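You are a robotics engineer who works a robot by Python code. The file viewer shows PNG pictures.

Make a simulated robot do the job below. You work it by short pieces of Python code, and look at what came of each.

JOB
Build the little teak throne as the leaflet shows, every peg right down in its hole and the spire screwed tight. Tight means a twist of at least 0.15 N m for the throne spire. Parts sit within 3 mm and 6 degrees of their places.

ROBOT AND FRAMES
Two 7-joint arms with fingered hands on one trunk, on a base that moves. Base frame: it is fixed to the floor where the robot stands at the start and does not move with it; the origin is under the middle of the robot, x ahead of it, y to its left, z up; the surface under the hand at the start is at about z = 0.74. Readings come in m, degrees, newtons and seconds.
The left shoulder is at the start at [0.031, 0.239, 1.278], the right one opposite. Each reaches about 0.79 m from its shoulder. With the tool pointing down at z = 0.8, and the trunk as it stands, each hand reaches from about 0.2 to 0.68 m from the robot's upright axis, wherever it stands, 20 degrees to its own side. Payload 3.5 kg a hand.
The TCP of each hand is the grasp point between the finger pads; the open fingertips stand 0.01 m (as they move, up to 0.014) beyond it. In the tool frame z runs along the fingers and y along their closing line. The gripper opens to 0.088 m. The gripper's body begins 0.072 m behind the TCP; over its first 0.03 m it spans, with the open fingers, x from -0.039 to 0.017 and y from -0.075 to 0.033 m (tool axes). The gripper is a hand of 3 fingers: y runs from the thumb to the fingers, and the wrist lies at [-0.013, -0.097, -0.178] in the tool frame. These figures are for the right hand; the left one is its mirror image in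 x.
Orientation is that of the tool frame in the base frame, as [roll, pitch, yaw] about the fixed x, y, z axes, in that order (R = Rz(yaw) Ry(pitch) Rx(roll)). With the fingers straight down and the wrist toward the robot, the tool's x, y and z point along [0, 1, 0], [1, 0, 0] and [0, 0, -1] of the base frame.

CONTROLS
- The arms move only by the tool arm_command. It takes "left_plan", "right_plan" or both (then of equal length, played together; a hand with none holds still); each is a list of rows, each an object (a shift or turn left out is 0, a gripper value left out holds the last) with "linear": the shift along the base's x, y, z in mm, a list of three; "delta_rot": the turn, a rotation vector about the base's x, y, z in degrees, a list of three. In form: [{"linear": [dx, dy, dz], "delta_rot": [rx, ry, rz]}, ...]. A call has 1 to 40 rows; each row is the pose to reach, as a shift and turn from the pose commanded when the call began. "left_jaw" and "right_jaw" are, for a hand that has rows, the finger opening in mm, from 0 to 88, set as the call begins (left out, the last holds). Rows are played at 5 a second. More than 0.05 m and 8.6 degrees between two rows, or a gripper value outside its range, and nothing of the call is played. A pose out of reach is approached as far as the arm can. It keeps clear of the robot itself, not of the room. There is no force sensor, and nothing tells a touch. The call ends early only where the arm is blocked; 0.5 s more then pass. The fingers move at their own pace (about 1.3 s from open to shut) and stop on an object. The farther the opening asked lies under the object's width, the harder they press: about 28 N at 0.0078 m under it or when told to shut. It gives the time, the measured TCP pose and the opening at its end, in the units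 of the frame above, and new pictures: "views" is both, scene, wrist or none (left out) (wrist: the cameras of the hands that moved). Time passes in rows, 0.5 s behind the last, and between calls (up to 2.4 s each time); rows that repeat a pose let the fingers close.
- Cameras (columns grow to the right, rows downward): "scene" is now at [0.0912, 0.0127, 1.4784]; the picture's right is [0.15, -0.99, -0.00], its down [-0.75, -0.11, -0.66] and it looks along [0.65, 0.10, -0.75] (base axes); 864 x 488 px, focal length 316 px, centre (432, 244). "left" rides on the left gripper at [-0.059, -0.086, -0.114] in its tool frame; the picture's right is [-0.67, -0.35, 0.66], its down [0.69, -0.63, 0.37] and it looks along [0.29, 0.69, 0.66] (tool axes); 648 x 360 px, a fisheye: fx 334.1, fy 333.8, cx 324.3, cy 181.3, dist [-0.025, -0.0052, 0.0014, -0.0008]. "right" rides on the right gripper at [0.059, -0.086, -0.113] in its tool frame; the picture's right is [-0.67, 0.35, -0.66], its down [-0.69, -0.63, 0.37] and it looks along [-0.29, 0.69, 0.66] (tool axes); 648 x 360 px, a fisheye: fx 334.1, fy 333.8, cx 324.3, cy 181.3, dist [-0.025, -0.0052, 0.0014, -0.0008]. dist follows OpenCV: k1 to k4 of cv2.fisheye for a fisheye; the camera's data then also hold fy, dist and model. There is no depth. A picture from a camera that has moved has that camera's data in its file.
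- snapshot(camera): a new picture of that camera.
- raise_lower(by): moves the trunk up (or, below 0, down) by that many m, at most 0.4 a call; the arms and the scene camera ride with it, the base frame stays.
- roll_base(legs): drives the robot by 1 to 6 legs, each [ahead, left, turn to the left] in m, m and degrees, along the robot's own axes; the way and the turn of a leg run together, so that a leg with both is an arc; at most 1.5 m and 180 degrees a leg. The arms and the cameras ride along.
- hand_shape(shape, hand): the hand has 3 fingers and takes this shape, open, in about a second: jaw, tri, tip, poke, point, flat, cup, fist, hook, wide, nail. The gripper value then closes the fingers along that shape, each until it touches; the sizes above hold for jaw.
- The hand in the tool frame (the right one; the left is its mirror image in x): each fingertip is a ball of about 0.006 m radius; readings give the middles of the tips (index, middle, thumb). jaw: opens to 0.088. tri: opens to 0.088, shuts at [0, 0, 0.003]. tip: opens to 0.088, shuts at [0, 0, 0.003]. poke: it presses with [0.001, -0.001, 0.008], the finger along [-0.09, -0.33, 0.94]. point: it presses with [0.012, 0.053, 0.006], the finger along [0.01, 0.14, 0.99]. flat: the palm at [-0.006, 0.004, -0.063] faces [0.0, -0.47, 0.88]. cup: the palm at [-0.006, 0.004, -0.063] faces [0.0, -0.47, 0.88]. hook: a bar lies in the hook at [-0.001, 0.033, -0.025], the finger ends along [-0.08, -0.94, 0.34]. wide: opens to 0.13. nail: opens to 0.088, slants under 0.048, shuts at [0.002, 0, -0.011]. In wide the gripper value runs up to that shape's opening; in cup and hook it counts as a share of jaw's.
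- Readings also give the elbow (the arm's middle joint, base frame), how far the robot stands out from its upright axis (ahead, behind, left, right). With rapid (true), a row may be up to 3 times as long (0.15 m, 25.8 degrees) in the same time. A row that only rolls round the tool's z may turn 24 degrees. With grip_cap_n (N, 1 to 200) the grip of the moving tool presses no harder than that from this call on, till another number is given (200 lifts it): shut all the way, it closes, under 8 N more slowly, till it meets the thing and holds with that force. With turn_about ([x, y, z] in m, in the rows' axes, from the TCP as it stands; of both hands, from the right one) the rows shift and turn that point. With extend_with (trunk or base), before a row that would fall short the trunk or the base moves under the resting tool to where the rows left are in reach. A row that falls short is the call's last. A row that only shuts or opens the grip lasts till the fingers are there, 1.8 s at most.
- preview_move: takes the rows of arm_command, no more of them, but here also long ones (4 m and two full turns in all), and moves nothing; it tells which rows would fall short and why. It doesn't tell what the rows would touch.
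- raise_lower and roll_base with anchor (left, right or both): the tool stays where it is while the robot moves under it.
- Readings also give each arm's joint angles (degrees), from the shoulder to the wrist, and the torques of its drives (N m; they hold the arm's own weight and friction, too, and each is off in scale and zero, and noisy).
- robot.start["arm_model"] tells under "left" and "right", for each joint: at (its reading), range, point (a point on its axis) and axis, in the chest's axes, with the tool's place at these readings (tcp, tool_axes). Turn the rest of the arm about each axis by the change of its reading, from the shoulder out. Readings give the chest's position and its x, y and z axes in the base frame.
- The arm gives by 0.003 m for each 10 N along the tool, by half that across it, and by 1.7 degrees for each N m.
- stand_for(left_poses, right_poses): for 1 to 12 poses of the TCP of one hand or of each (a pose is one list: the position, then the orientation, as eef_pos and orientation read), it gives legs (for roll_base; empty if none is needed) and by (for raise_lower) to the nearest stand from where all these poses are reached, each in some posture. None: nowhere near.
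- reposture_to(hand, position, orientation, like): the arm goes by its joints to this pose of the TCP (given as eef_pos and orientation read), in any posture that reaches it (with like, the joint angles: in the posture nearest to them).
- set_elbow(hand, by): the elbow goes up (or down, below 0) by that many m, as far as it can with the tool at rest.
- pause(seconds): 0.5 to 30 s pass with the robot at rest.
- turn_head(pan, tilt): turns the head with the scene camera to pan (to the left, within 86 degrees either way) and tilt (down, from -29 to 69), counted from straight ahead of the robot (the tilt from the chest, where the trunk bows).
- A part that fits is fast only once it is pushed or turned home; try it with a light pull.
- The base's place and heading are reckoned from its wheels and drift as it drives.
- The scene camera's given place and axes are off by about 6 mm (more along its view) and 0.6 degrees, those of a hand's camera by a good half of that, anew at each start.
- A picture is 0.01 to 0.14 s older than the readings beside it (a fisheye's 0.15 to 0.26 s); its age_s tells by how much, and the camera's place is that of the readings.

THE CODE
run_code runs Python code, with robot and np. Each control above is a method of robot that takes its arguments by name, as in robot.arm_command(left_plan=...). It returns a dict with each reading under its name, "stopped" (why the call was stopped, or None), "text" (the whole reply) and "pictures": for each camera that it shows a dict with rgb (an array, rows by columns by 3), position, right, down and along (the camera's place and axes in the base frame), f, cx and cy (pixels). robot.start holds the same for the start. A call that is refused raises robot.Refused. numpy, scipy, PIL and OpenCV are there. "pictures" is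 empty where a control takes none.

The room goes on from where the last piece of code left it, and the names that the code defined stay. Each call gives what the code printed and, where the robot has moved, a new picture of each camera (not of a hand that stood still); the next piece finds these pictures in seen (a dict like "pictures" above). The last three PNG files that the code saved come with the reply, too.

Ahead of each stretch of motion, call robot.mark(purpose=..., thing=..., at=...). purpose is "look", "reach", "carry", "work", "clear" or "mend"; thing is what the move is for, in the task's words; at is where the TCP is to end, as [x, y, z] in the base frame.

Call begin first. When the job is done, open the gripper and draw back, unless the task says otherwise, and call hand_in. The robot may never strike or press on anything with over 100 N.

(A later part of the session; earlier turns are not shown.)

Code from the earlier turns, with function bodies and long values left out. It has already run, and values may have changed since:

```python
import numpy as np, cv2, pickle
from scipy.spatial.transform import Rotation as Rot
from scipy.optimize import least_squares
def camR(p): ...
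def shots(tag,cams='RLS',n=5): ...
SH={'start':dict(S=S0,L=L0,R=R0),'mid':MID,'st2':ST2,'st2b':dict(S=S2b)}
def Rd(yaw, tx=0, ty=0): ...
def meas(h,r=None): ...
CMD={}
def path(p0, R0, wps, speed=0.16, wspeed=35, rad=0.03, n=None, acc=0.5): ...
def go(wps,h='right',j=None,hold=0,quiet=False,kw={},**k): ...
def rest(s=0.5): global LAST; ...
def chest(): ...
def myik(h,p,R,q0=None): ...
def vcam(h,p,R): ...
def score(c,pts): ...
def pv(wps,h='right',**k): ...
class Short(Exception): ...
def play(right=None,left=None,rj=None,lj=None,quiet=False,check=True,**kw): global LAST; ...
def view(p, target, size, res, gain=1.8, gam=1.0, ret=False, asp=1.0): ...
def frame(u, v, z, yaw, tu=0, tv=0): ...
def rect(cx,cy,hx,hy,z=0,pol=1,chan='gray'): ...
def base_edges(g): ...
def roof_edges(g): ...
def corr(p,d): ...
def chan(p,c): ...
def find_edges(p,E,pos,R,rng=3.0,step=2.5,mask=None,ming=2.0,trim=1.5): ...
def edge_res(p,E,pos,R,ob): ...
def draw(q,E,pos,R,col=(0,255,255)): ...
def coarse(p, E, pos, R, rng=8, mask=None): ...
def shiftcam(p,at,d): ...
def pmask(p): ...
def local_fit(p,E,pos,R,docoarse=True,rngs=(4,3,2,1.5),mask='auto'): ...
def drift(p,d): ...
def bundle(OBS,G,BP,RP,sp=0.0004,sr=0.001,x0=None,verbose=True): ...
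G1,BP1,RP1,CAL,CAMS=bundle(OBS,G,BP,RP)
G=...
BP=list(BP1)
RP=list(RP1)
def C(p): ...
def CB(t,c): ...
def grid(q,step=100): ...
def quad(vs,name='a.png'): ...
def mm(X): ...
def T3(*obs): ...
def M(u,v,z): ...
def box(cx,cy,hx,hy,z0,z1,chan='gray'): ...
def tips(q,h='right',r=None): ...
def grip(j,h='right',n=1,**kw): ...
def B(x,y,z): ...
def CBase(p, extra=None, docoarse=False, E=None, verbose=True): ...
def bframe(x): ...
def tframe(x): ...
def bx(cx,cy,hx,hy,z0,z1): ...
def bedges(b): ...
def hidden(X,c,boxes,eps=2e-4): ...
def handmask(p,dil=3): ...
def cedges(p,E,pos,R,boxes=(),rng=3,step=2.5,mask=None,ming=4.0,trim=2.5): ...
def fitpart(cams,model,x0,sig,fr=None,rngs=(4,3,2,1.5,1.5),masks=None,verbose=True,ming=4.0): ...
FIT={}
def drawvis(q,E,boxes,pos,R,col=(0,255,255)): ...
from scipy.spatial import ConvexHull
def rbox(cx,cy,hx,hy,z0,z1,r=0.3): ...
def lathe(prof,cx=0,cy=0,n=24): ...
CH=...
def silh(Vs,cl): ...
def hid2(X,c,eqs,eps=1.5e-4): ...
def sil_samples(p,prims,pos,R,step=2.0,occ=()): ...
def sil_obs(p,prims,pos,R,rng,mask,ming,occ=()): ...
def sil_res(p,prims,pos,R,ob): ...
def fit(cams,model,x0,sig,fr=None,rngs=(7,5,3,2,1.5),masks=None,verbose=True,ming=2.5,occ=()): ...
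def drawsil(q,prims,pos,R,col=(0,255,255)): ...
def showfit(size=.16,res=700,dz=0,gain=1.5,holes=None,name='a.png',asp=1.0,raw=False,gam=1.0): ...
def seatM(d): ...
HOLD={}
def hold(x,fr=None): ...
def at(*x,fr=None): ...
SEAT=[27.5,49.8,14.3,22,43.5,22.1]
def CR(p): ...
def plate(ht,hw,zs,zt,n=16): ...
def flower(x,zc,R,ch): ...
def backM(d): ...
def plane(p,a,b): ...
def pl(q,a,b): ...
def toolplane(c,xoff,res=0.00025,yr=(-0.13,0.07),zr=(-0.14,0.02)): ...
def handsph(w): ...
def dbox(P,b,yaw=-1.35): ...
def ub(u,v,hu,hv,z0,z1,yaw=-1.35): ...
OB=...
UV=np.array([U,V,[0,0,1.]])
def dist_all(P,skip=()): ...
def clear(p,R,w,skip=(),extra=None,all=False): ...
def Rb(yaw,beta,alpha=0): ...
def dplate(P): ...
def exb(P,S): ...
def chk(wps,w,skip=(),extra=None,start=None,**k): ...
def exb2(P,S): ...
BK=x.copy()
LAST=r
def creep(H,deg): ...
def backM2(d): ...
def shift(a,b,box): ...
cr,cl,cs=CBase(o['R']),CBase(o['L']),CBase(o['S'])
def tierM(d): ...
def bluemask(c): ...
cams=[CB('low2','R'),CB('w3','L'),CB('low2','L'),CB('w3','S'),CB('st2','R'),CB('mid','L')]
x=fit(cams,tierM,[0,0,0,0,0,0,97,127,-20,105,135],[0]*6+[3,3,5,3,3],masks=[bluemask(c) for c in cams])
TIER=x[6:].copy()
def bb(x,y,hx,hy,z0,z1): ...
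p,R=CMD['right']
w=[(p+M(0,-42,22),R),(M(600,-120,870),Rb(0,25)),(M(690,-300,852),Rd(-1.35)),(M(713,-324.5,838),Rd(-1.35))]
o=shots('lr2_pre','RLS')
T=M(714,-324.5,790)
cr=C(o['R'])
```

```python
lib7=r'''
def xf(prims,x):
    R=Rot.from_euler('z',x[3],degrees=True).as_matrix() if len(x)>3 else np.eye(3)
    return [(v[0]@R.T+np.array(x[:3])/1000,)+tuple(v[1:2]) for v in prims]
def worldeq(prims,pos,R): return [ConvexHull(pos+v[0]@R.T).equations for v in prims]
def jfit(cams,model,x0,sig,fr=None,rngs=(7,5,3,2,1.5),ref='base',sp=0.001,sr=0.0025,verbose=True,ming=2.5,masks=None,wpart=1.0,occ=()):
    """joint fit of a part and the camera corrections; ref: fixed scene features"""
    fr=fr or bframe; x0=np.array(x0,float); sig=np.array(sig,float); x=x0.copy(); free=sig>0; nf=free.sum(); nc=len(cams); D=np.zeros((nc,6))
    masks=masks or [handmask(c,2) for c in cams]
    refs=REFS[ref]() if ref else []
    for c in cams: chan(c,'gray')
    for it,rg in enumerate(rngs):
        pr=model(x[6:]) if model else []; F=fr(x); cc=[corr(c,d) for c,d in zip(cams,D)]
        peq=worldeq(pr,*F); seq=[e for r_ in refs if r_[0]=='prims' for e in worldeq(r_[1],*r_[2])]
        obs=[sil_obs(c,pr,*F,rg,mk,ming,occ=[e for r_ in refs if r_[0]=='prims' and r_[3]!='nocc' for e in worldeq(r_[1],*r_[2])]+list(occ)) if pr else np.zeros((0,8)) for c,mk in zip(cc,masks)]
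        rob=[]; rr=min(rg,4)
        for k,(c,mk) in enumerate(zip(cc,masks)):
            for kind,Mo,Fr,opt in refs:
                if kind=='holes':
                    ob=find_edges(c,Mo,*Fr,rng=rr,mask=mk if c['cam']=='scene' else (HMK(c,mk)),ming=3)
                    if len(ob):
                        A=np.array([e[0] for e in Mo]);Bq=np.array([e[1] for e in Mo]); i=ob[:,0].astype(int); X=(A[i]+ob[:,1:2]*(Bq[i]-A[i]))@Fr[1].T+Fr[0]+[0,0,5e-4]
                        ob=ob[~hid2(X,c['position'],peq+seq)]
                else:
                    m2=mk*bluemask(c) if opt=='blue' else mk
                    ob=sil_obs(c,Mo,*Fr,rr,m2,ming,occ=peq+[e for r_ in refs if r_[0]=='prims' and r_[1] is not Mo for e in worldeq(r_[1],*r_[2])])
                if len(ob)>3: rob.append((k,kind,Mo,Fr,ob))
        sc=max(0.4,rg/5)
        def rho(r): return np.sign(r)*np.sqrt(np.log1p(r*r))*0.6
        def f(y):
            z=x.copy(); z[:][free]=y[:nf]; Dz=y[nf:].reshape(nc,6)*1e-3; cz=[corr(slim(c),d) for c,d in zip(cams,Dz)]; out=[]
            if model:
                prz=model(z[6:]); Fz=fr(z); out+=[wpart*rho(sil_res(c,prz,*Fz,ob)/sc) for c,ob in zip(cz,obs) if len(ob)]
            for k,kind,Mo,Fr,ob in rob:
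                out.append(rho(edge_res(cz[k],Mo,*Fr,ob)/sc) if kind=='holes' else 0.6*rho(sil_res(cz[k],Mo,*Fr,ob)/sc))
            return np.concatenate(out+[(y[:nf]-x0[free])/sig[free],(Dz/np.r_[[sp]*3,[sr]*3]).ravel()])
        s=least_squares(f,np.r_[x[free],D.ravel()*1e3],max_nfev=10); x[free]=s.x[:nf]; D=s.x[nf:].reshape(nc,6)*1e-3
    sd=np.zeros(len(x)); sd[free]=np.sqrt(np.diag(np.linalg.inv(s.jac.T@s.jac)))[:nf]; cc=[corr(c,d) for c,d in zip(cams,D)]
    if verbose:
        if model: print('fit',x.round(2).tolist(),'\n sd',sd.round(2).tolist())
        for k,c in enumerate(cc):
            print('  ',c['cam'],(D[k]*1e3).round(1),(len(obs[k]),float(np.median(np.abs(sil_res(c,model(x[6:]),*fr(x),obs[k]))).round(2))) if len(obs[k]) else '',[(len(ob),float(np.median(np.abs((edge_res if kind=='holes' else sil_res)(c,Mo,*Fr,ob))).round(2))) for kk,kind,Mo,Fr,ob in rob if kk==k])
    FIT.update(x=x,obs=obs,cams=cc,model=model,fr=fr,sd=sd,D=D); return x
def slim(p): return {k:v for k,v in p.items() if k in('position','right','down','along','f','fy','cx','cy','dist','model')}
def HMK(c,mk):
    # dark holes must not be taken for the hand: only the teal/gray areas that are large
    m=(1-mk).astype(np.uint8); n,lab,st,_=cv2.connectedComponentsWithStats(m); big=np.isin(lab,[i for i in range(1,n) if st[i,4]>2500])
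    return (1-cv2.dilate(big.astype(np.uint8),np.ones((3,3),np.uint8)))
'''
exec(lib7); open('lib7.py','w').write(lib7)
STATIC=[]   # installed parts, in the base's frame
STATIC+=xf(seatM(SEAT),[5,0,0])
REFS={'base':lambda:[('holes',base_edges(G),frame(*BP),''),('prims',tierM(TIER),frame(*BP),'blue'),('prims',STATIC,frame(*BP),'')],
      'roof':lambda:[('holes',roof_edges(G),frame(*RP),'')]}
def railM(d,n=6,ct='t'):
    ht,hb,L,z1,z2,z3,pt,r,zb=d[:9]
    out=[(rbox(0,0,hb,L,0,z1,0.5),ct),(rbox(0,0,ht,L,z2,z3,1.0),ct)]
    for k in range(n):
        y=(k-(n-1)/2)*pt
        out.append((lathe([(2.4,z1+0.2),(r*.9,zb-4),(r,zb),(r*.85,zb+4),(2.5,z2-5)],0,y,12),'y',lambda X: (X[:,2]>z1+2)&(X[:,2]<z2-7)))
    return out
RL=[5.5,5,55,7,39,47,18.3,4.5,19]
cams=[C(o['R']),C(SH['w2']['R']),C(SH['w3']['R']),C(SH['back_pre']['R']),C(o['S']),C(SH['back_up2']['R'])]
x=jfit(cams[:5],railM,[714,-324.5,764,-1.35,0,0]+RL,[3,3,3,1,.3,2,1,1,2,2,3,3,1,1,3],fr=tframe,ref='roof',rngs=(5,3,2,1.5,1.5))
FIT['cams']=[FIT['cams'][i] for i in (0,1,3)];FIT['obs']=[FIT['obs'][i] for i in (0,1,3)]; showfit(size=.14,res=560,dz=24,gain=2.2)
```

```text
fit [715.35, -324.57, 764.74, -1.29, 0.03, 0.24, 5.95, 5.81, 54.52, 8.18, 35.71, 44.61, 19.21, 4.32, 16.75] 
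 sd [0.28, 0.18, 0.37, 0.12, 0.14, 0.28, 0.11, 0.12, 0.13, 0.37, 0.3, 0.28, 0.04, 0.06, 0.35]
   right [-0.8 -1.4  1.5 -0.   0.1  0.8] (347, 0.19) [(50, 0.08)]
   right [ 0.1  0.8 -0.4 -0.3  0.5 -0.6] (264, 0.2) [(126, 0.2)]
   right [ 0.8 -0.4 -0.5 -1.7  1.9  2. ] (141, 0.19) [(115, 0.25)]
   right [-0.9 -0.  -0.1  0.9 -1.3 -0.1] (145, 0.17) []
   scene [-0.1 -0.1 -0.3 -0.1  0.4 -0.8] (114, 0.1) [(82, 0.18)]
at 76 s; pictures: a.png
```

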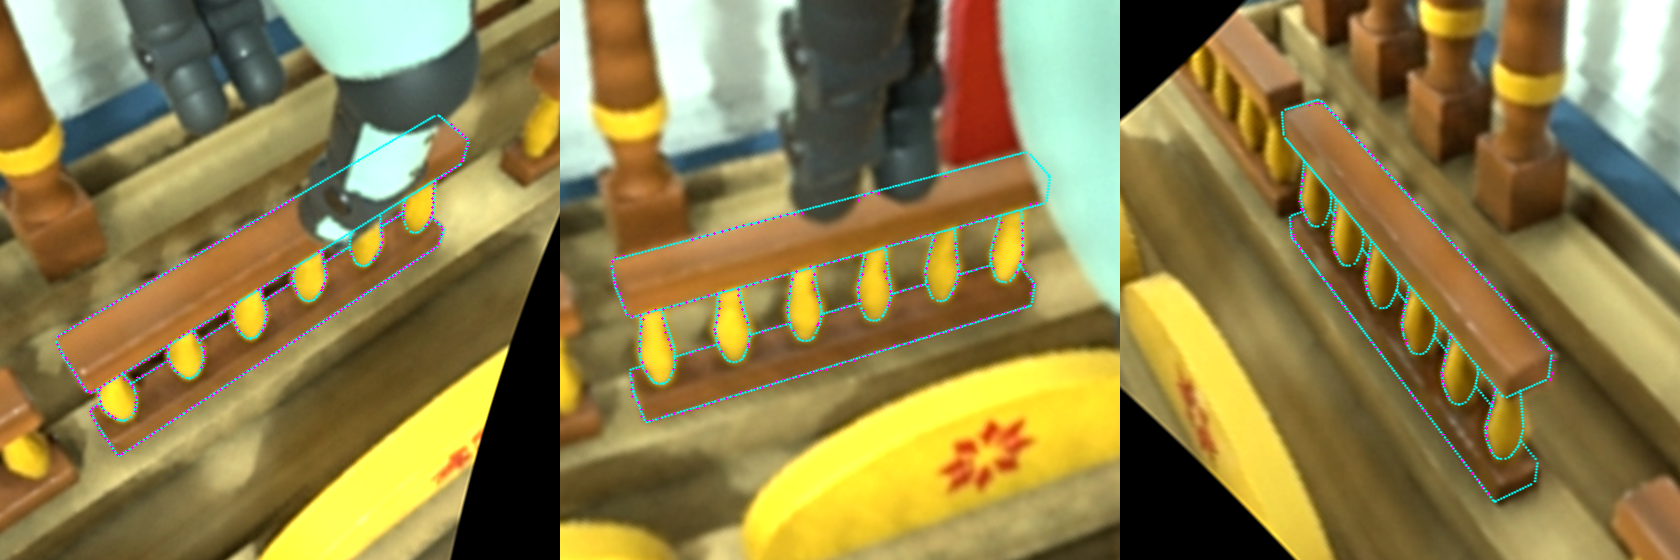

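```python
RL=x[6:].copy(); XR=x.copy()
ms=[];Rs=[]
for t in SH:
    if 'R' in SH[t] and t not in('mid','st2','low'):
        p=SH[t]['R']; pp,R=meas('right',p['rd']); ms.append(R.T@(p['position']-pp)); Rs.append(camR(p)@R)
ms=np.array(ms); print(ms.mean(0).round(4),ms.std(0).round(4)); Am=Rot.from_matrix(Rs).mean(); print((Rot.from_matrix(Rs)*Am.inv()).as_rotvec(degrees=True).std(0))
mc=corr(dict(position=ms.mean(0),right=Am.as_matrix()[0],down=Am.as_matrix()[1],along=Am.as_matrix()[2]),CAL['right']); MNT=(mc['position'],camR(mc))
def tcp_of(c):
    R=camR(c).T@MNT[1]; return c['position']-R@MNT[0],R
def trueerr(c):
    p,R=tcp_of(c); d=p-CMD['right'][0]; e=Rot.from_matrix(R@CMD['right'][1].T).as_rotvec(degrees=True); print('true tcp - cmd',mm(d),(UV@e).round(2)); return d
e=trueerr(FIT['cams'][0])
def pick(pos,R,e,cap=12,speed=0.06,via=None,thing='',j=None):
    robot.mark(purpose="reach",thing=thing,at=pos.tolist())
    go(([via] if via else [])+[(pos-e,R)],speed=speed,rad=0.006,j=j,quiet=True)
    grip(0,grip_cap_n=cap); print(LAST['right_fingertips'])
Pg=M(715.35+1.2,-324.6,808.3)
pick(Pg,Rd(-1.3),e,via=(Pg-e+[0,0,0.015],Rd(-1.3)),thing='long railing')
rest(); o=shots('lr2_g','R')
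x=jfit([C(o['R'])],railM,XR,[3,3,0.3,1,2,3]+[0]*9,fr=tframe,ref='roof',sp=0.0005,sr=0.001); hold(x,tframe); showfit(size=.14,res=700,dz=24,gain=2.2)
```

```text
[ 0.0588 -0.0862 -0.1139] [0.0009 0.001  0.0009]
[0.08039052 0.06715594 0.08786363]
true tcp - cmd [ 1.9  1.1 -0.4] [-0.1   0.4  -0.26]
right at [ 716.2 -325.6  808.9] err uvz [1.5 0.1 0.2] rot [-0.1  0.3 -0.3] w 0.0099 q [24, 49, 14, 87, 59, -90, 47] elb [ 0.351 -0.407  0.912]
[[0.0058, 0.0072, 0.0025], [-0.0093, 0.0089, 0.0034], [0.0003, -0.0148, 0.0037]]
fit [715.48, -323.04, 764.96, -1.94, 0.07, 0.6, 5.95, 5.81, 54.52, 8.18, 35.71, 44.61, 19.21, 4.32, 16.75] 
 sd [0.15, 0.22, 0.26, 0.13, 0.18, 0.13, 0.0, 0.0, 0.0, 0.0, 0.0, 0.0, 0.0, 0.0, 0.0]
   right [-0.4  0.   0.6  0.  -0.1  0.1] (376, 0.2) [(47, 0.05)]
part in tool [ 2.6  0.7 43.7] [0.6 0.1 0.6]
at 79 s; pictures: scene, right, a.png
```

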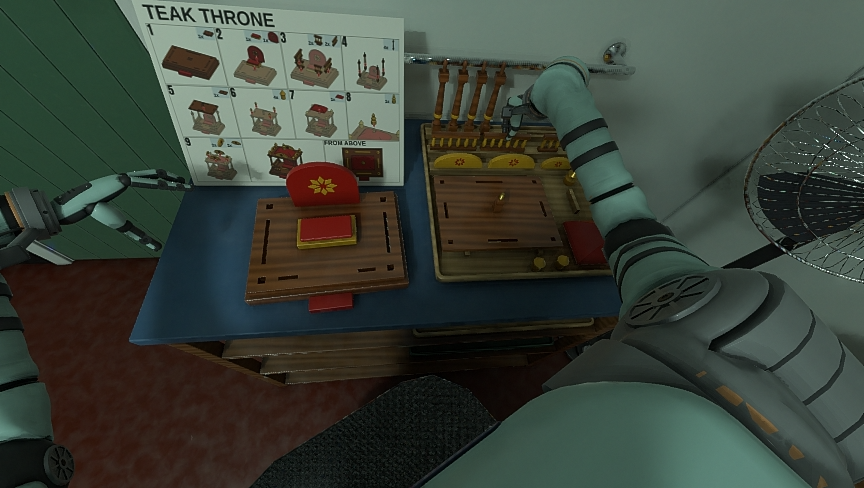

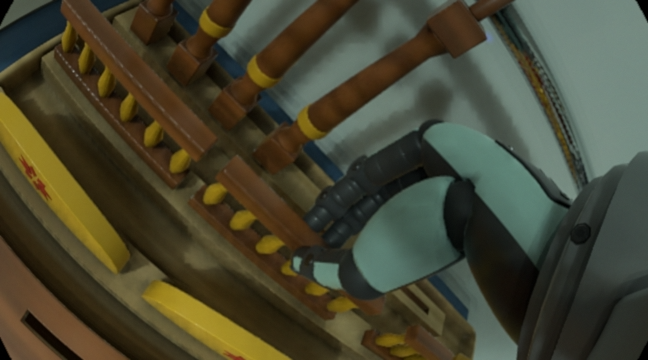

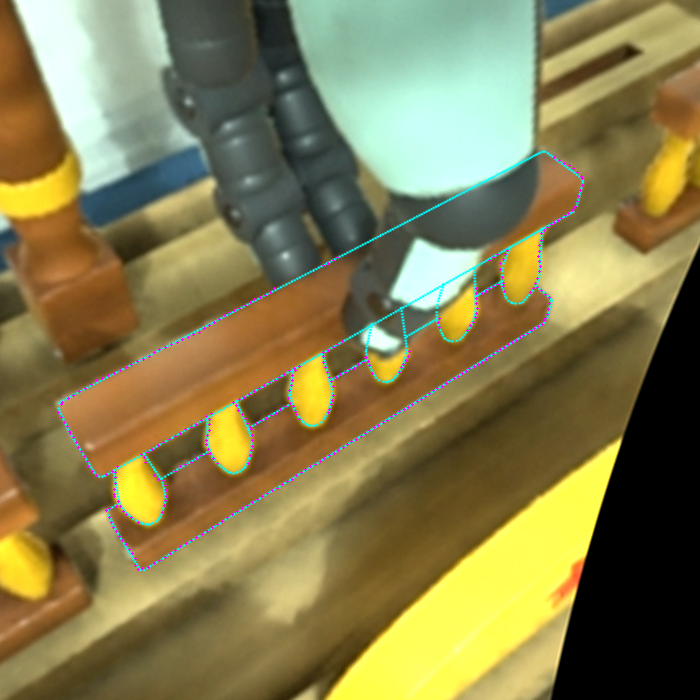

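```python
p,R=CMD['right']; hv=at(0,-105,21,90)
w=[(p+[0,0,0.03],R),(p+M(-20,0,72),R),(M(630,-220,885),Rd(35)),(M(540,-75,872),Rd(80)),at(0,-105,40,90),hv]
print(mm(hv[0])); pv(w,speed=0.2,wspeed=38,rad=0.015)
myik('right',*hv)
```

```text
[488.  -42.  844.9]
17 every row is in reach
[  32.   42.  -10.  117.  104. -105.    7.] 0.0 0.0 elbow [ 0.369 -0.357  0.893] wrist [ 0.506 -0.14   1.022]
at 79 s; pictures: scene
```

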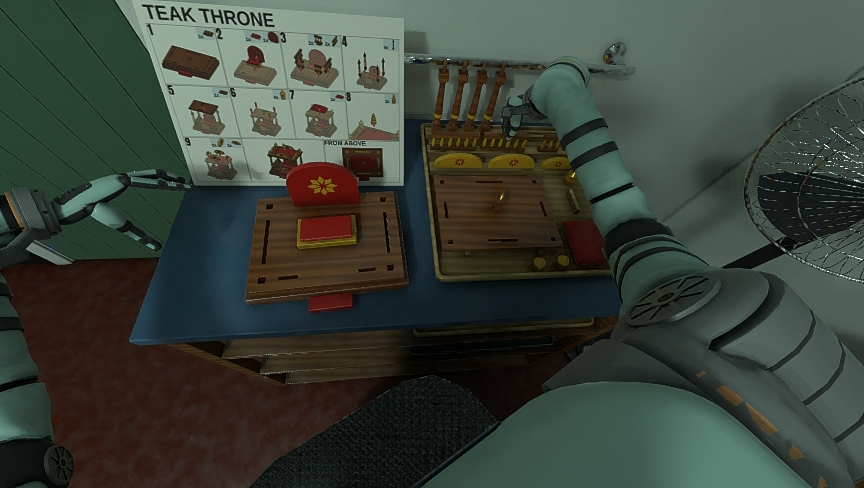

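```python
def gridpts(hx,hy,z0,z1,st=8):
    return np.array([[a,b,c] for a in np.linspace(-hx,hx,max(2,int(2*hx/st)+1)) for b in np.linspace(-hy,hy,max(2,int(2*hy/st)+1)) for c in np.linspace(z0,z1,max(2,int((z1-z0)/st)+1))])
def chkp(wps,pts,w=10,skip=(),trim=(0.028,0.022),start=None,**k):
    st=start or CMD['right']; ps=path(*st,wps,n=80,**k); best=(1e9,); bh=(1e9,)
    for p,R in ps:
        c=clear(p,R,w,skip)
        if c[0]<bh[0]: bh=(round(c[0],1),c[1],mm(p))
        if np.linalg.norm(p-st[0])<trim[0] or np.linalg.norm(p-ps[-1][0])<trim[1]: continue
        P=((p+R@HOLD['p'])*1000+pts@(R@HOLD['R']).T)@UV.T
        for kk,d in dist_all(P,skip).items():
            if d.min()<best[0]: best=(round(d.min(),1),kk,mm(p))
    print('hand',bh,'part',best); return min(bh[0],best[0])
del OB['lrail2']
LRP=gridpts(6,55,-14,45)
if chkp(w,LRP,speed=0.2,wspeed=38,rad=0.015)>4:
    robot.mark(purpose="carry",thing="long railing",at=at(0,-105,0,90)[0].tolist())
    go(w,speed=0.18,wspeed=35,rad=0.015); rest(); o=shots('lr2_h','RLS')
    railA=lambda d: railM(d,6,'a')+[(rbox(0,0,3,45,-13,0.01),None)]
    x=jfit([C(o[c]) for c in 'RLS'],railA,np.r_[0,-105,21,90,0,0,RL],[3,3,3,3,3,5]+[0]*9); hold(x)
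    showfit(size=.15,res=560,dz=15,gain=2,holes=(base_edges(G),*frame(*BP)),raw=True)
```

```text
hand (np.float64(18.6), 'pil4', array([ 714.7, -325.7,  820.7])) part (np.float64(8.1), 'lrail1', array([ 713. , -325.7,  837.8]))
right at [489.6 -41.9 845. ] err uvz [1.7 0.1 0.1] rot [-0.  -0.2 -0.4] w 0.0094 q [31, 40, -7, 118, 105, -109, 9] elb [ 0.363 -0.349  0.886]
fit [5.38, -108.16, 19.6, 88.11, 1.2, 1.66, 5.95, 5.81, 54.52, 8.18, 35.71, 44.61, 19.21, 4.32, 16.75] 
 sd [0.12, 0.12, 0.13, 0.11, 0.13, 0.14, 0.0, 0.0, 0.0, 0.0, 0.0, 0.0, 0.0, 0.0, 0.0]
   right [ 0.6  2.4  1.9 -0.   0.8  1.2] (361, 0.31) [(166, 0.23), (161, 0.23), (156, 0.44)]
   left [-1.2  0.6  0.2 -1.5 -0.1 -1.1] (207, 0.34) [(203, 0.18), (214, 0.07), (161, 0.33)]
   scene [ 0.4 -0.  -0.8  0.4  0.1 -0.2] (55, 0.36) [(96, 0.19), (178, 0.15), (133, 0.16)]
part in tool [-2.7 -2.5 45.1] [2.2 1.3 2.6]
at 84 s; pictures: scene, right, a.png
```

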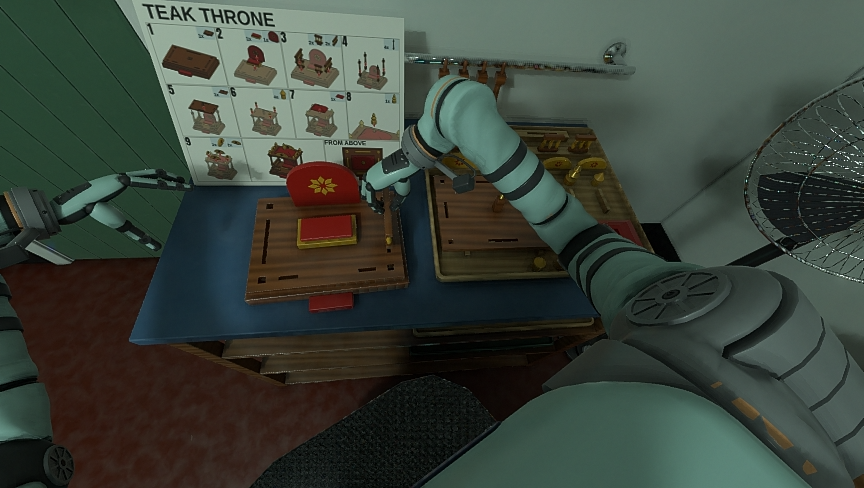

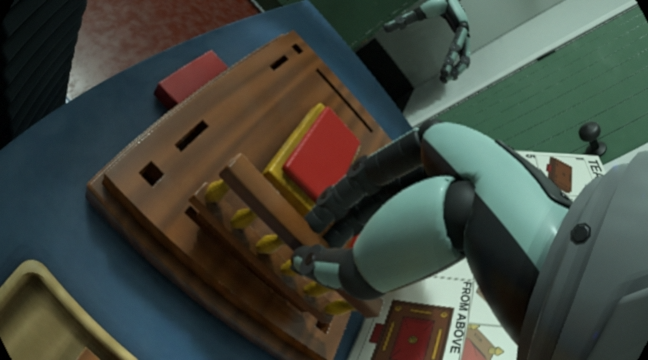

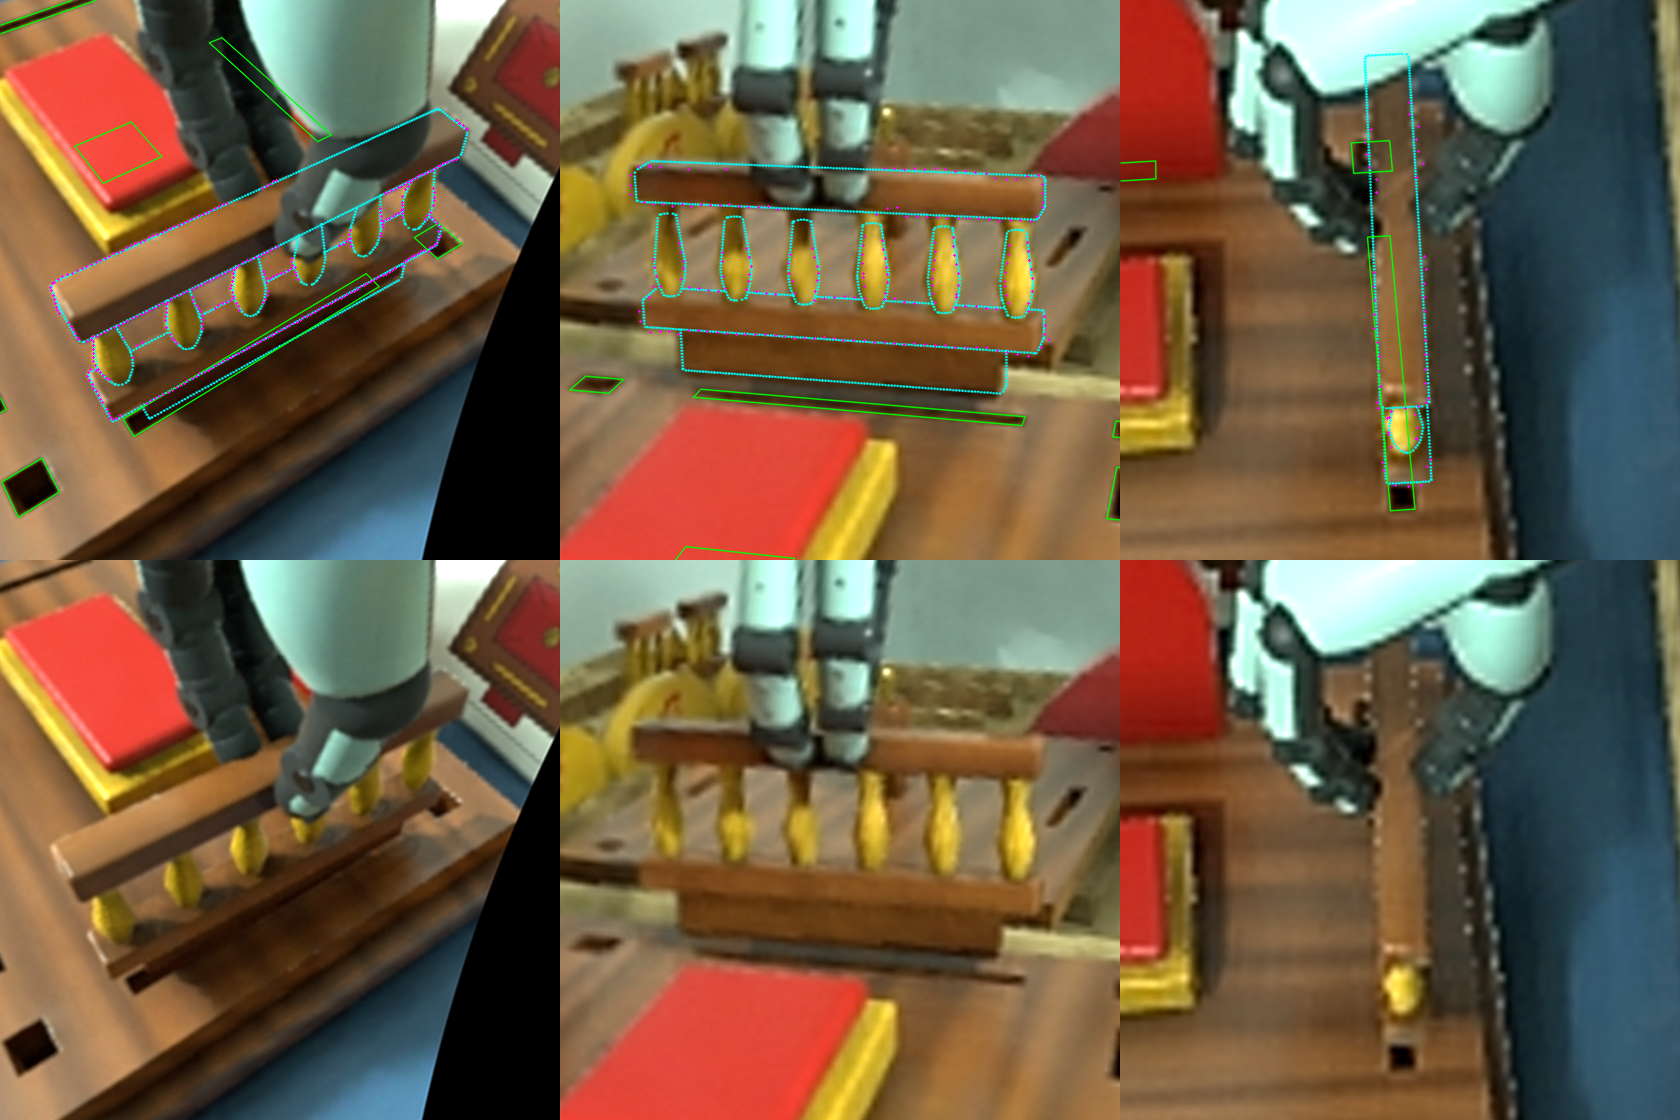

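```python
railA=lambda d: railM(d,6,'a')+[(rbox(0,0,3,d[9],-d[10],0.01),'a',lambda X: X[:,2]<-2)]
x=jfit([C(o[c]) for c in 'RLS'],railA,np.r_[x[:6],RL,44.8,13],[3,3,3,3,3,5]+[.5,.5,1,1,1,1,.3,.3,1,1,1],rngs=(3,3,2,1.5,1.5),sp=0.0015,sr=0.003)
FIT['cams']=FIT['cams'][:2]; showfit(size=.14,res=800,dz=15,gain=2,holes=(base_edges(G),*frame(*BP)))
```

```text
fit [5.79, -107.89, 19.54, 88.05, 1.13, 1.54, 5.88, 6.12, 54.85, 8.09, 35.42, 45.1, 19.28, 4.65, 17.65, 44.66, 14.6] 
 sd [0.14, 0.12, 0.2, 0.1, 0.12, 0.17, 0.12, 0.1, 0.13, 0.27, 0.23, 0.26, 0.04, 0.06, 0.36, 0.3, 0.21]
   right [ 1.3  2.3  1.2 -0.3 -1.6  1.1] (418, 0.21) [(163, 0.26), (141, 0.28), (157, 0.43)]
   left [-1.3  0.5  0.3 -2.2  0.2 -1.2] (249, 0.23) [(204, 0.18), (214, 0.06), (160, 0.35)]
   scene [ 0.1  0.  -1.   0.6  0.7 -0.4] (68, 0.29) [(95, 0.17), (177, 0.15), (133, 0.17)]
at 84 s; pictures: a.png
```

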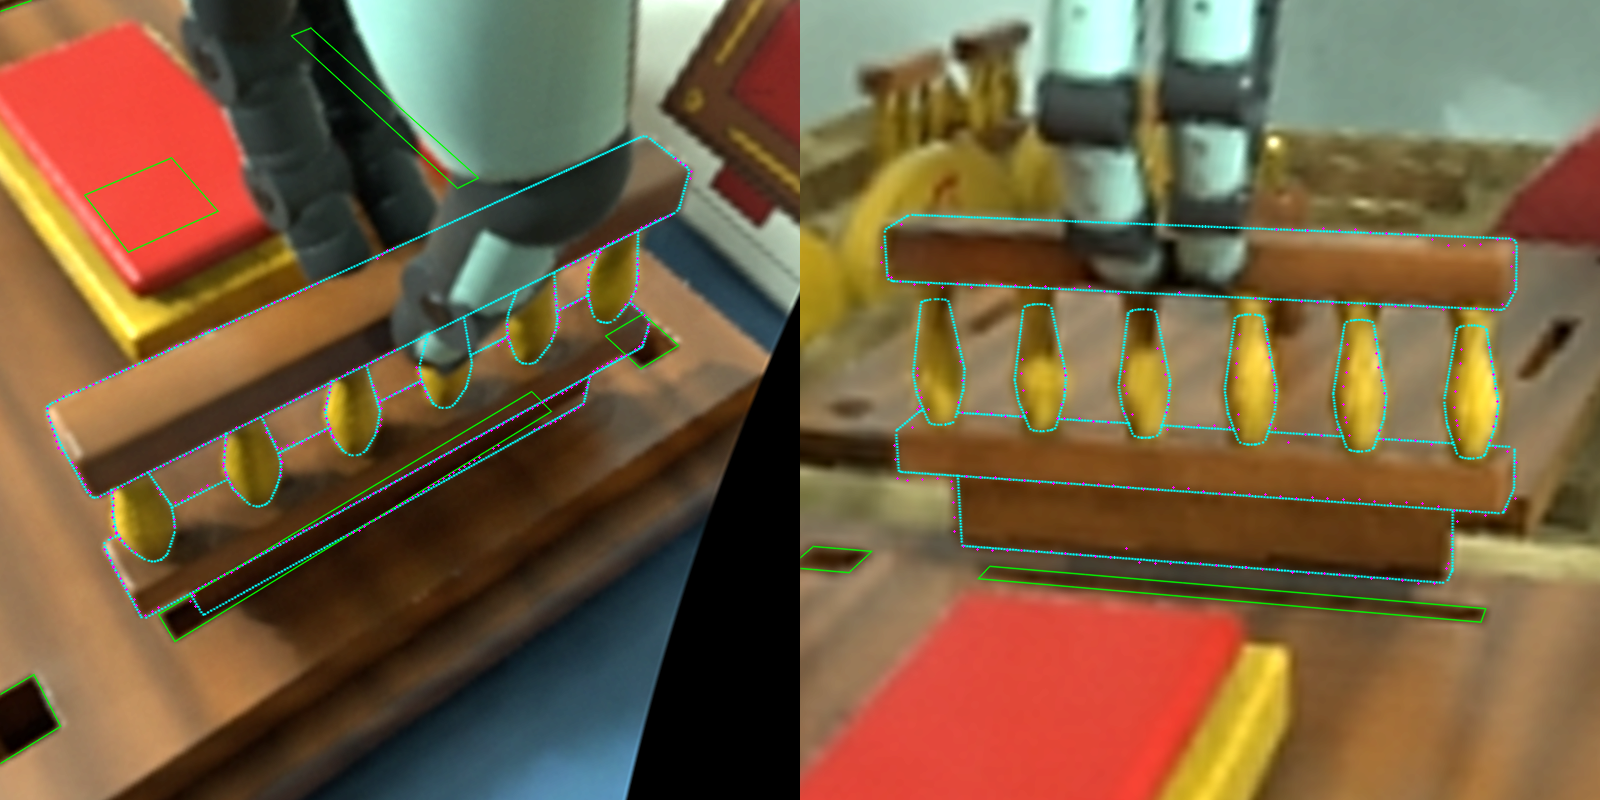

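```python
RL=np.array([5.95,6,54.9,8.1,35.6,45,19.28,4.55,17.3]); 
railA=lambda d: railM(d,6,'a')+[(rbox(0,0,3,44.8,-14.3,0.01),'a',lambda X: X[:,2]<-2)]
hold(x)
def look(tag,model,x0,dims,cams='RLS',sig=(3,3,3,3,3,4),n=4,**k):
    rest(); o=shots(tag,cams,n)
    x=jfit([C(o[c]) for c in cams],model,np.r_[list(x0)+[0]*(6-len(x0)),dims],list(sig)+[0]*len(dims),sp=0.0015,sr=0.003,**k); return x
go([at(0,-105,17,90)],speed=0.02,n=3)
x=look('lr2_h2',railA,[0,-105,17,90],RL,rngs=(4,3,2,1.5))
```

```text
part in tool [-3.1 -2.2 45.2] [2.1 1.2 2.6]
right at [482.9 -40.6 843.5] err uvz [1.8 0.2 1.2] rot [-0.3 -0.2 -0.2] w 0.0094 q [30, 39, -7, 119, 104, -108, 6] elb [ 0.358 -0.351  0.882]
fit [-0.35, -105.96, 17.03, 90.24, 0.26, 0.64, 5.95, 6.0, 54.9, 8.1, 35.6, 45.0, 19.28, 4.55, 17.3] 
 sd [0.12, 0.13, 0.14, 0.11, 0.13, 0.13, 0.0, 0.0, 0.0, 0.0, 0.0, 0.0, 0.0, 0.0, 0.0]
   right [ 2.2  1.7  1.3 -1.  -3.9  1.8] (392, 0.23) [(162, 0.26), (141, 0.36), (130, 0.47)]
   left [-1.3  0.6  0.3 -2.3  0.4 -1.5] (240, 0.37) [(186, 0.18), (214, 0.06), (161, 0.33)]
   scene [ 0.3  0.  -1.2  0.6  0.5 -0.4] (61, 0.48) [(91, 0.19), (177, 0.15), (133, 0.19)]
at 85 s; pictures: scene, right
```

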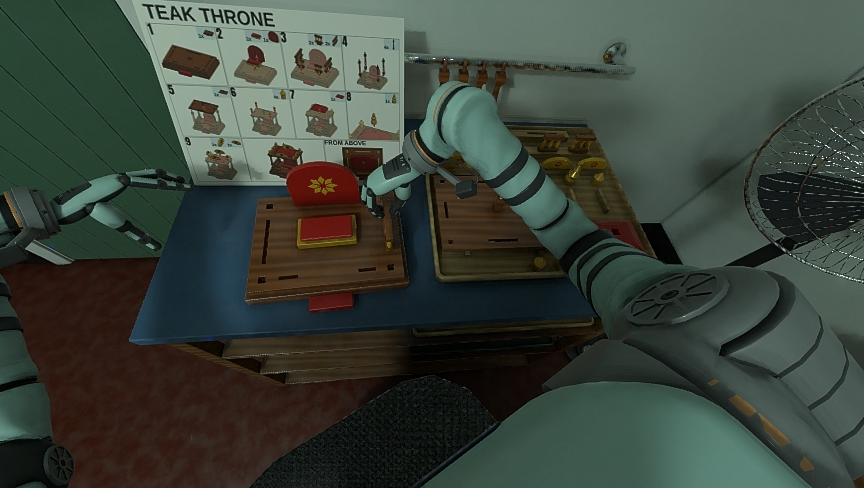

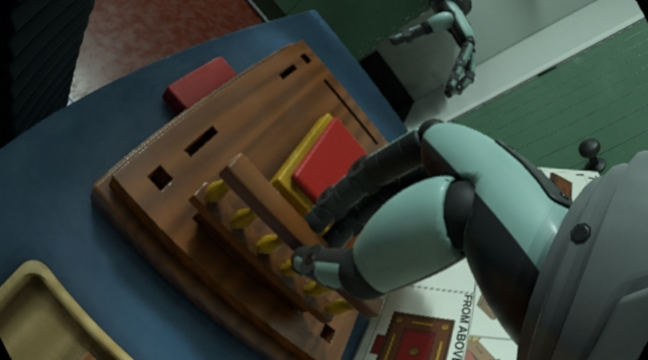

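```python
hold(x)
play(right=[at(0,-104.7,16.5,90),at(0,-104.7,15,90),at(0,-104.7,13,90),at(0,-104.8,10.5,90),at(0,-104.9,8,90)])
x=look('lr2_i',railA,[0,-105,9,90],RL,rngs=(7,5,3,2,1.5))
```

```text
part in tool [-2.7 -3.2 45.1] [2.7 1.5 2.4]
right at [482.9 -40.1 836.5] err uvz [1.6 0.1 3.2] rot [ 0.1 -0.4 -0.1] w 0.0097 q [28, 37, -6, 119, 103, -108, 4] elb [ 0.35  -0.347  0.874]
fit [0.2, -105.16, 12.2, 90.64, -1.26, -1.64, 5.95, 6.0, 54.9, 8.1, 35.6, 45.0, 19.28, 4.55, 17.3] 
 sd [0.14, 0.16, 0.19, 0.14, 0.17, 0.25, 0.0, 0.0, 0.0, 0.0, 0.0, 0.0, 0.0, 0.0, 0.0]
   right [ 2.5  1.7 -0.1 -1.5 -7.6 -0.1] (166, 0.45) [(164, 0.22), (149, 0.18), (123, 0.29)]
   left [-1.5  0.9  0.4 -1.5  1.2 -2.2] (185, 0.47) [(177, 0.18), (213, 0.07), (159, 0.34)]
   scene [ 1.2  0.1 -2.2  0.6  0.1  0.2] (61, 0.52) [(90, 0.24), (172, 0.16), (133, 0.21)]
at 87 s; pictures: scene, right
```

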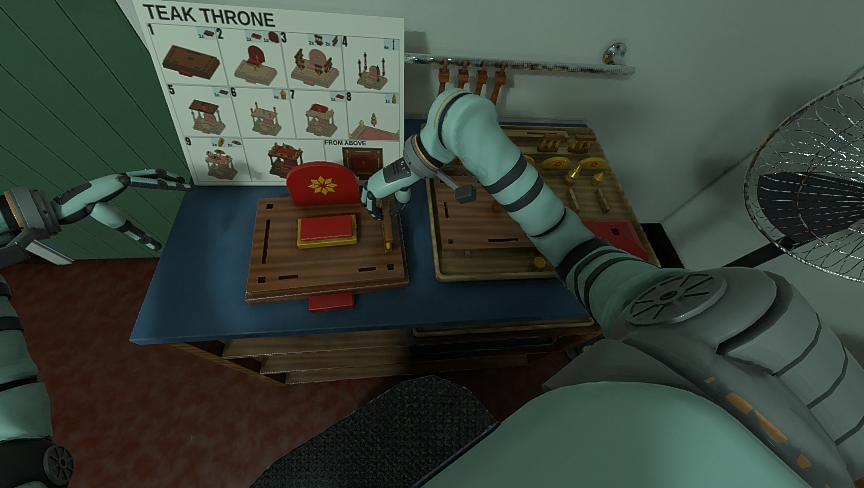

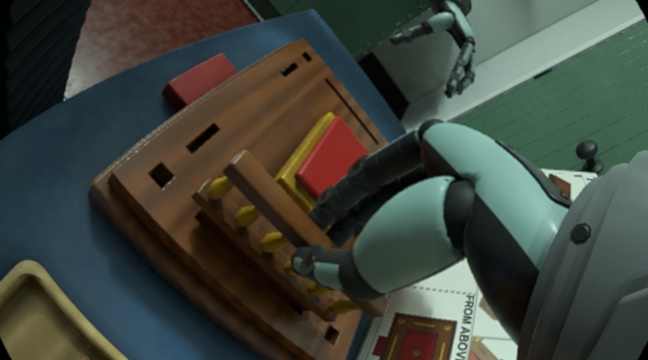

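```python
o=SH['lr2_i']
for t0 in (-8,):
    x=jfit([C(o[c]) for c in 'RLS'],railA,np.r_[0,-102,14,90,0,t0,RL],[3,3,3,3,3,6]+[0]*9,sp=0.0015,sr=0.003,rngs=(9,7,5,3,2,1.5))
showfit(size=.13,res=560,dz=15,gain=2.3,holes=(base_edges(G),*frame(*BP)),raw=True)
```

```text
fit [-0.54, -103.71, 14.75, 90.3, 0.1, -1.66, 5.95, 6.0, 54.9, 8.1, 35.6, 45.0, 19.28, 4.55, 17.3] 
 sd [0.11, 0.13, 0.17, 0.1, 0.12, 0.13, 0.0, 0.0, 0.0, 0.0, 0.0, 0.0, 0.0, 0.0, 0.0]
   right [ 1.   2.3  1.2  0.6 -3.2  1.6] (366, 0.28) [(168, 0.22), (154, 0.56), (128, 0.47)]
   left [-1.6  0.9  0.4 -1.3  1.3 -2.4] (250, 0.29) [(155, 0.17), (213, 0.06), (159, 0.32)]
   scene [ 0.1  0.2 -1.2  0.7  0.8 -0.2] (62, 0.4) [(90, 0.21), (176, 0.16), (133, 0.19)]
at 87 s; pictures: a.png
```

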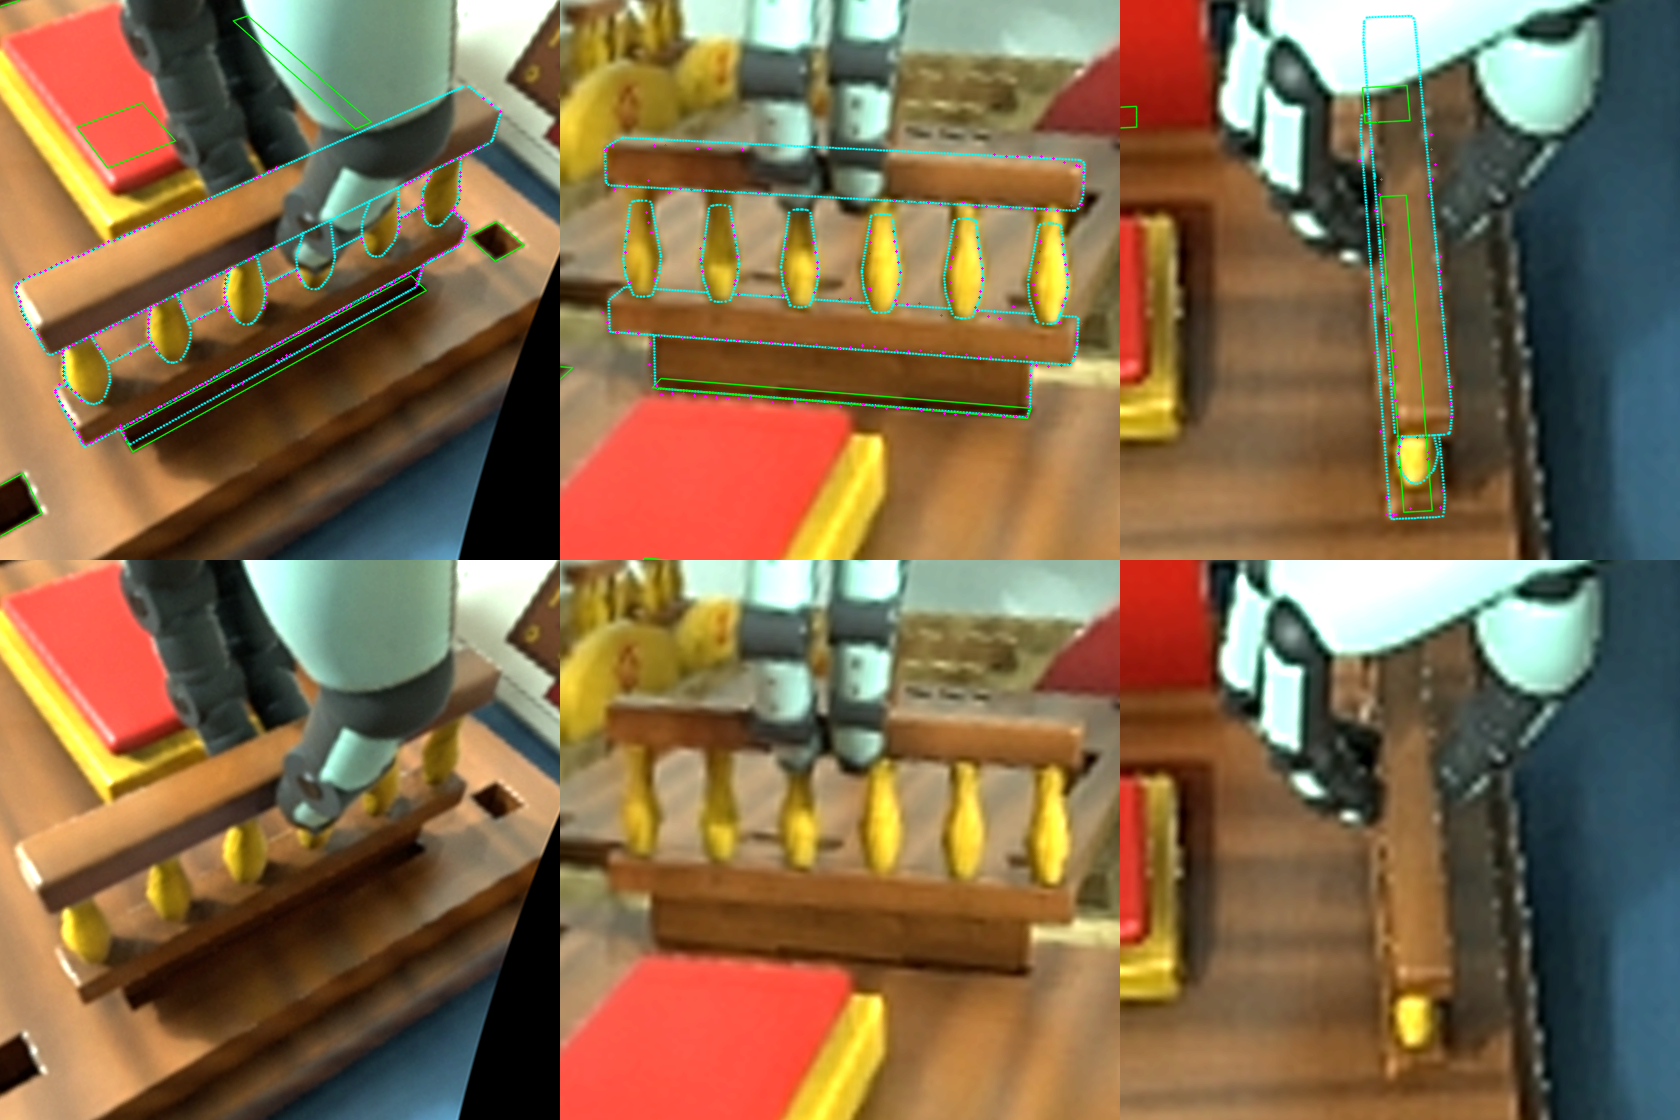

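```python
robot.mark(purpose="mend",thing="long railing",at=at(0,-105,4,90)[0].tolist())
c,Rc=CMD['right']; ey=frame(*BP)[1][:,1]
# the command stood 3 mm under the blocked hand
play(right=[(c+[0,0,0.006],Rc),(c-ey*0.0012+[0,0,0.011],Rc),(c-ey*0.0012+[0,0,0.011],Rc),(c-ey*0.0012+[0,0,0.008],Rc),(c-ey*0.0012+[0,0,0.006],Rc)])
x=look('lr2_h3',railA,[0,-105,18,90],RL,rngs=(7,5,3,2,1.5)); trueerr(FIT['cams'][0])
```

```text
right at [482.1 -40.9 839.3] err uvz [ 0.8  0.5 -0. ] rot [ 0.1 -0.4 -0.1] w 0.0097 q [29, 38, -6, 119, 104, -108, 4] elb [ 0.348 -0.352  0.874]
fit [1.7, -104.86, 17.05, 85.22, -2.69, -1.68, 5.95, 6.0, 54.9, 8.1, 35.6, 45.0, 19.28, 4.55, 17.3] 
 sd [0.12, 0.13, 0.14, 0.1, 0.12, 0.14, 0.0, 0.0, 0.0, 0.0, 0.0, 0.0, 0.0, 0.0, 0.0]
   right [ 1.1  2.8  0.4  0.3 -2.9  2.2] (370, 0.25) [(158, 0.24), (136, 0.34), (129, 0.42)]
   left [-1.4  0.6  0.3 -2.   0.7 -2. ] (222, 0.29) [(180, 0.15), (215, 0.06), (161, 0.31)]
   scene [ 0.2  0.1 -1.1  0.5  0.5 -0.2] (71, 0.25) [(91, 0.19), (175, 0.17), (133, 0.17)]
true tcp - cmd [ 3.2 -0.5 -0.3] [-0.34 -0.13  0.  ]
at 89 s; pictures: scene, right
```

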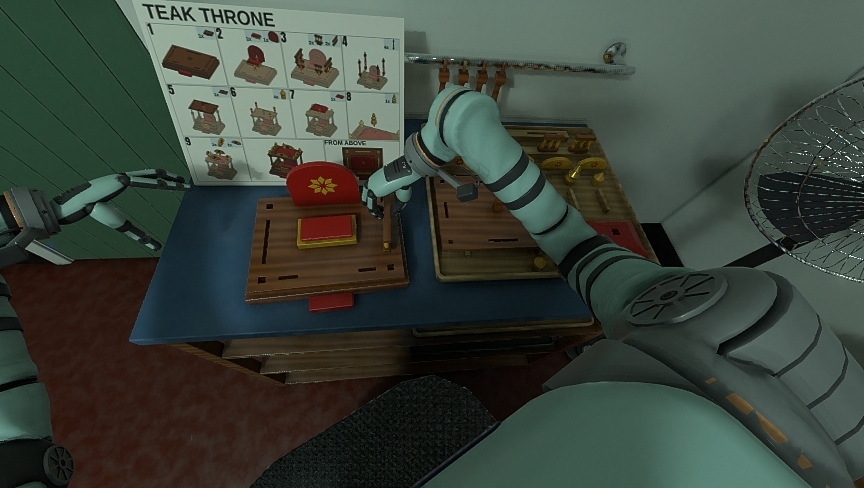

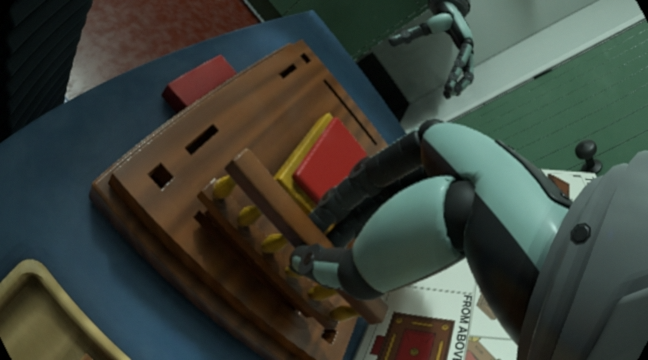

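```python
hold(x)
play(right=[at(0.8,-105,21,87.5,-1.3,-0.8),at(0,-105,23,90),at(0,-105,22,90),at(0,-105,19,90),at(0,-105,16.5,90)])
x=look('lr2_h4',railA,[0,-105,16.5,90],RL,rngs=(7,5,3,2,1.5)); trueerr(FIT['cams'][0]); hold(x); print(LAST['right_fingertips'])
```

```text
part in tool [-4.6 -1.9 42.1] [ 1.3 -1.4  7.1]
right at [483.7 -40.5 840.5] err uvz [2.1 0.3 1.5] rot [-0.3 -0.  -0.4] w 0.0087 q [32, 40, -8, 115, 110, -110, 3] elb [ 0.368 -0.347  0.885]
fit [-1.73, -105.93, 16.94, 90.81, 2.67, 0.88, 5.95, 6.0, 54.9, 8.1, 35.6, 45.0, 19.28, 4.55, 17.3] 
 sd [0.12, 0.12, 0.14, 0.1, 0.12, 0.14, 0.0, 0.0, 0.0, 0.0, 0.0, 0.0, 0.0, 0.0, 0.0]
   right [ 0.8  2.4  0.9 -1.4 -1.1  1.6] (412, 0.25) [(152, 0.24), (173, 0.93), (118, 0.4)]
   left [-1.4  0.6  0.3 -1.8  0.5 -1.5] (217, 0.28) [(189, 0.17), (214, 0.07), (161, 0.33)]
   scene [ 0.4  0.  -1.3  0.6  0.4 -0.4] (72, 0.58) [(91, 0.2), (175, 0.16), (132, 0.18)]
true tcp - cmd [ 3.5 -0.5  0.1] [-0.56  0.13 -0.3 ]
part in tool [-2.7 -2.6 41.7] [2.  1.3 6.4]
[[0.004, 0.0077, 0.0031], [-0.0092, 0.0067, 0.0036], [0.0004, -0.0123, 0.0014]]
at 91 s; pictures: scene, right
```

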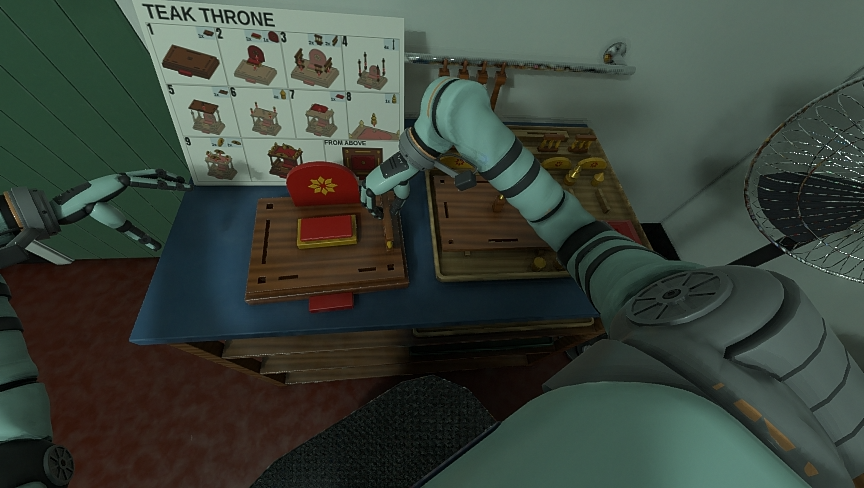

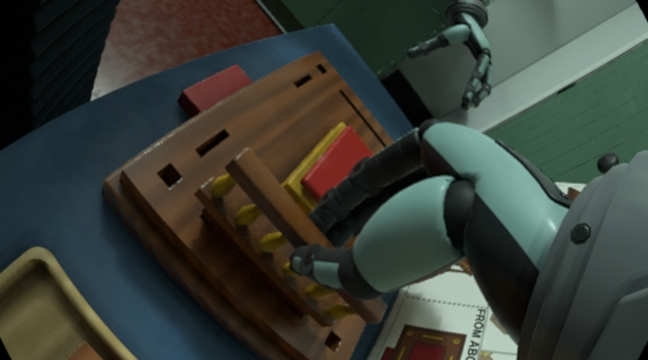

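```python
play(right=[at(-1.4,-105,16.8,90,2.7,0),at(-1.2,-105,15.6,90,2.7,0),at(-1.0,-105,14.3,90,2.7,0)])
x=look('lr2_i2',railA,[-1,-105,14.5,90,2.5],RL,rngs=(5,3,2,1.5)); trueerr(FIT['cams'][0]); hold(x)
showfit(size=.13,res=560,dz=15,gain=2.3,holes=(base_edges(G),*frame(*BP)),raw=True)
```

```text
right at [483.  -40.8 837.6] err uvz [ 0.7 -0.4  1.2] rot [-0.3 -0.2 -0.2] w 0.0086 q [31, 40, -8, 115, 109, -109, 2] elb [ 0.361 -0.349  0.882]
fit [0.41, -105.95, 14.02, 91.15, 1.38, 0.91, 5.95, 6.0, 54.9, 8.1, 35.6, 45.0, 19.28, 4.55, 17.3] 
 sd [0.11, 0.13, 0.15, 0.1, 0.12, 0.13, 0.0, 0.0, 0.0, 0.0, 0.0, 0.0, 0.0, 0.0, 0.0]
   right [ 0.9  2.4 -0.3 -2.6 -0.7  0.4] (391, 0.18) [(148, 0.21), (159, 0.61), (118, 0.39)]
   left [-1.4  0.8  0.4 -1.3  0.8 -2. ] (214, 0.33) [(179, 0.18), (214, 0.08), (161, 0.28)]
   scene [ 0.4 -0.  -1.4  0.5  0.5 -0.5] (74, 0.41) [(91, 0.19), (175, 0.17), (133, 0.18)]
true tcp - cmd [ 3.7 -0.5 -0.5] [-0.37 -0.09 -0.1 ]
part in tool [-4.  -3.7 41.9] [3.  0.1 5.2]
at 92 s; pictures: scene, a.png
```

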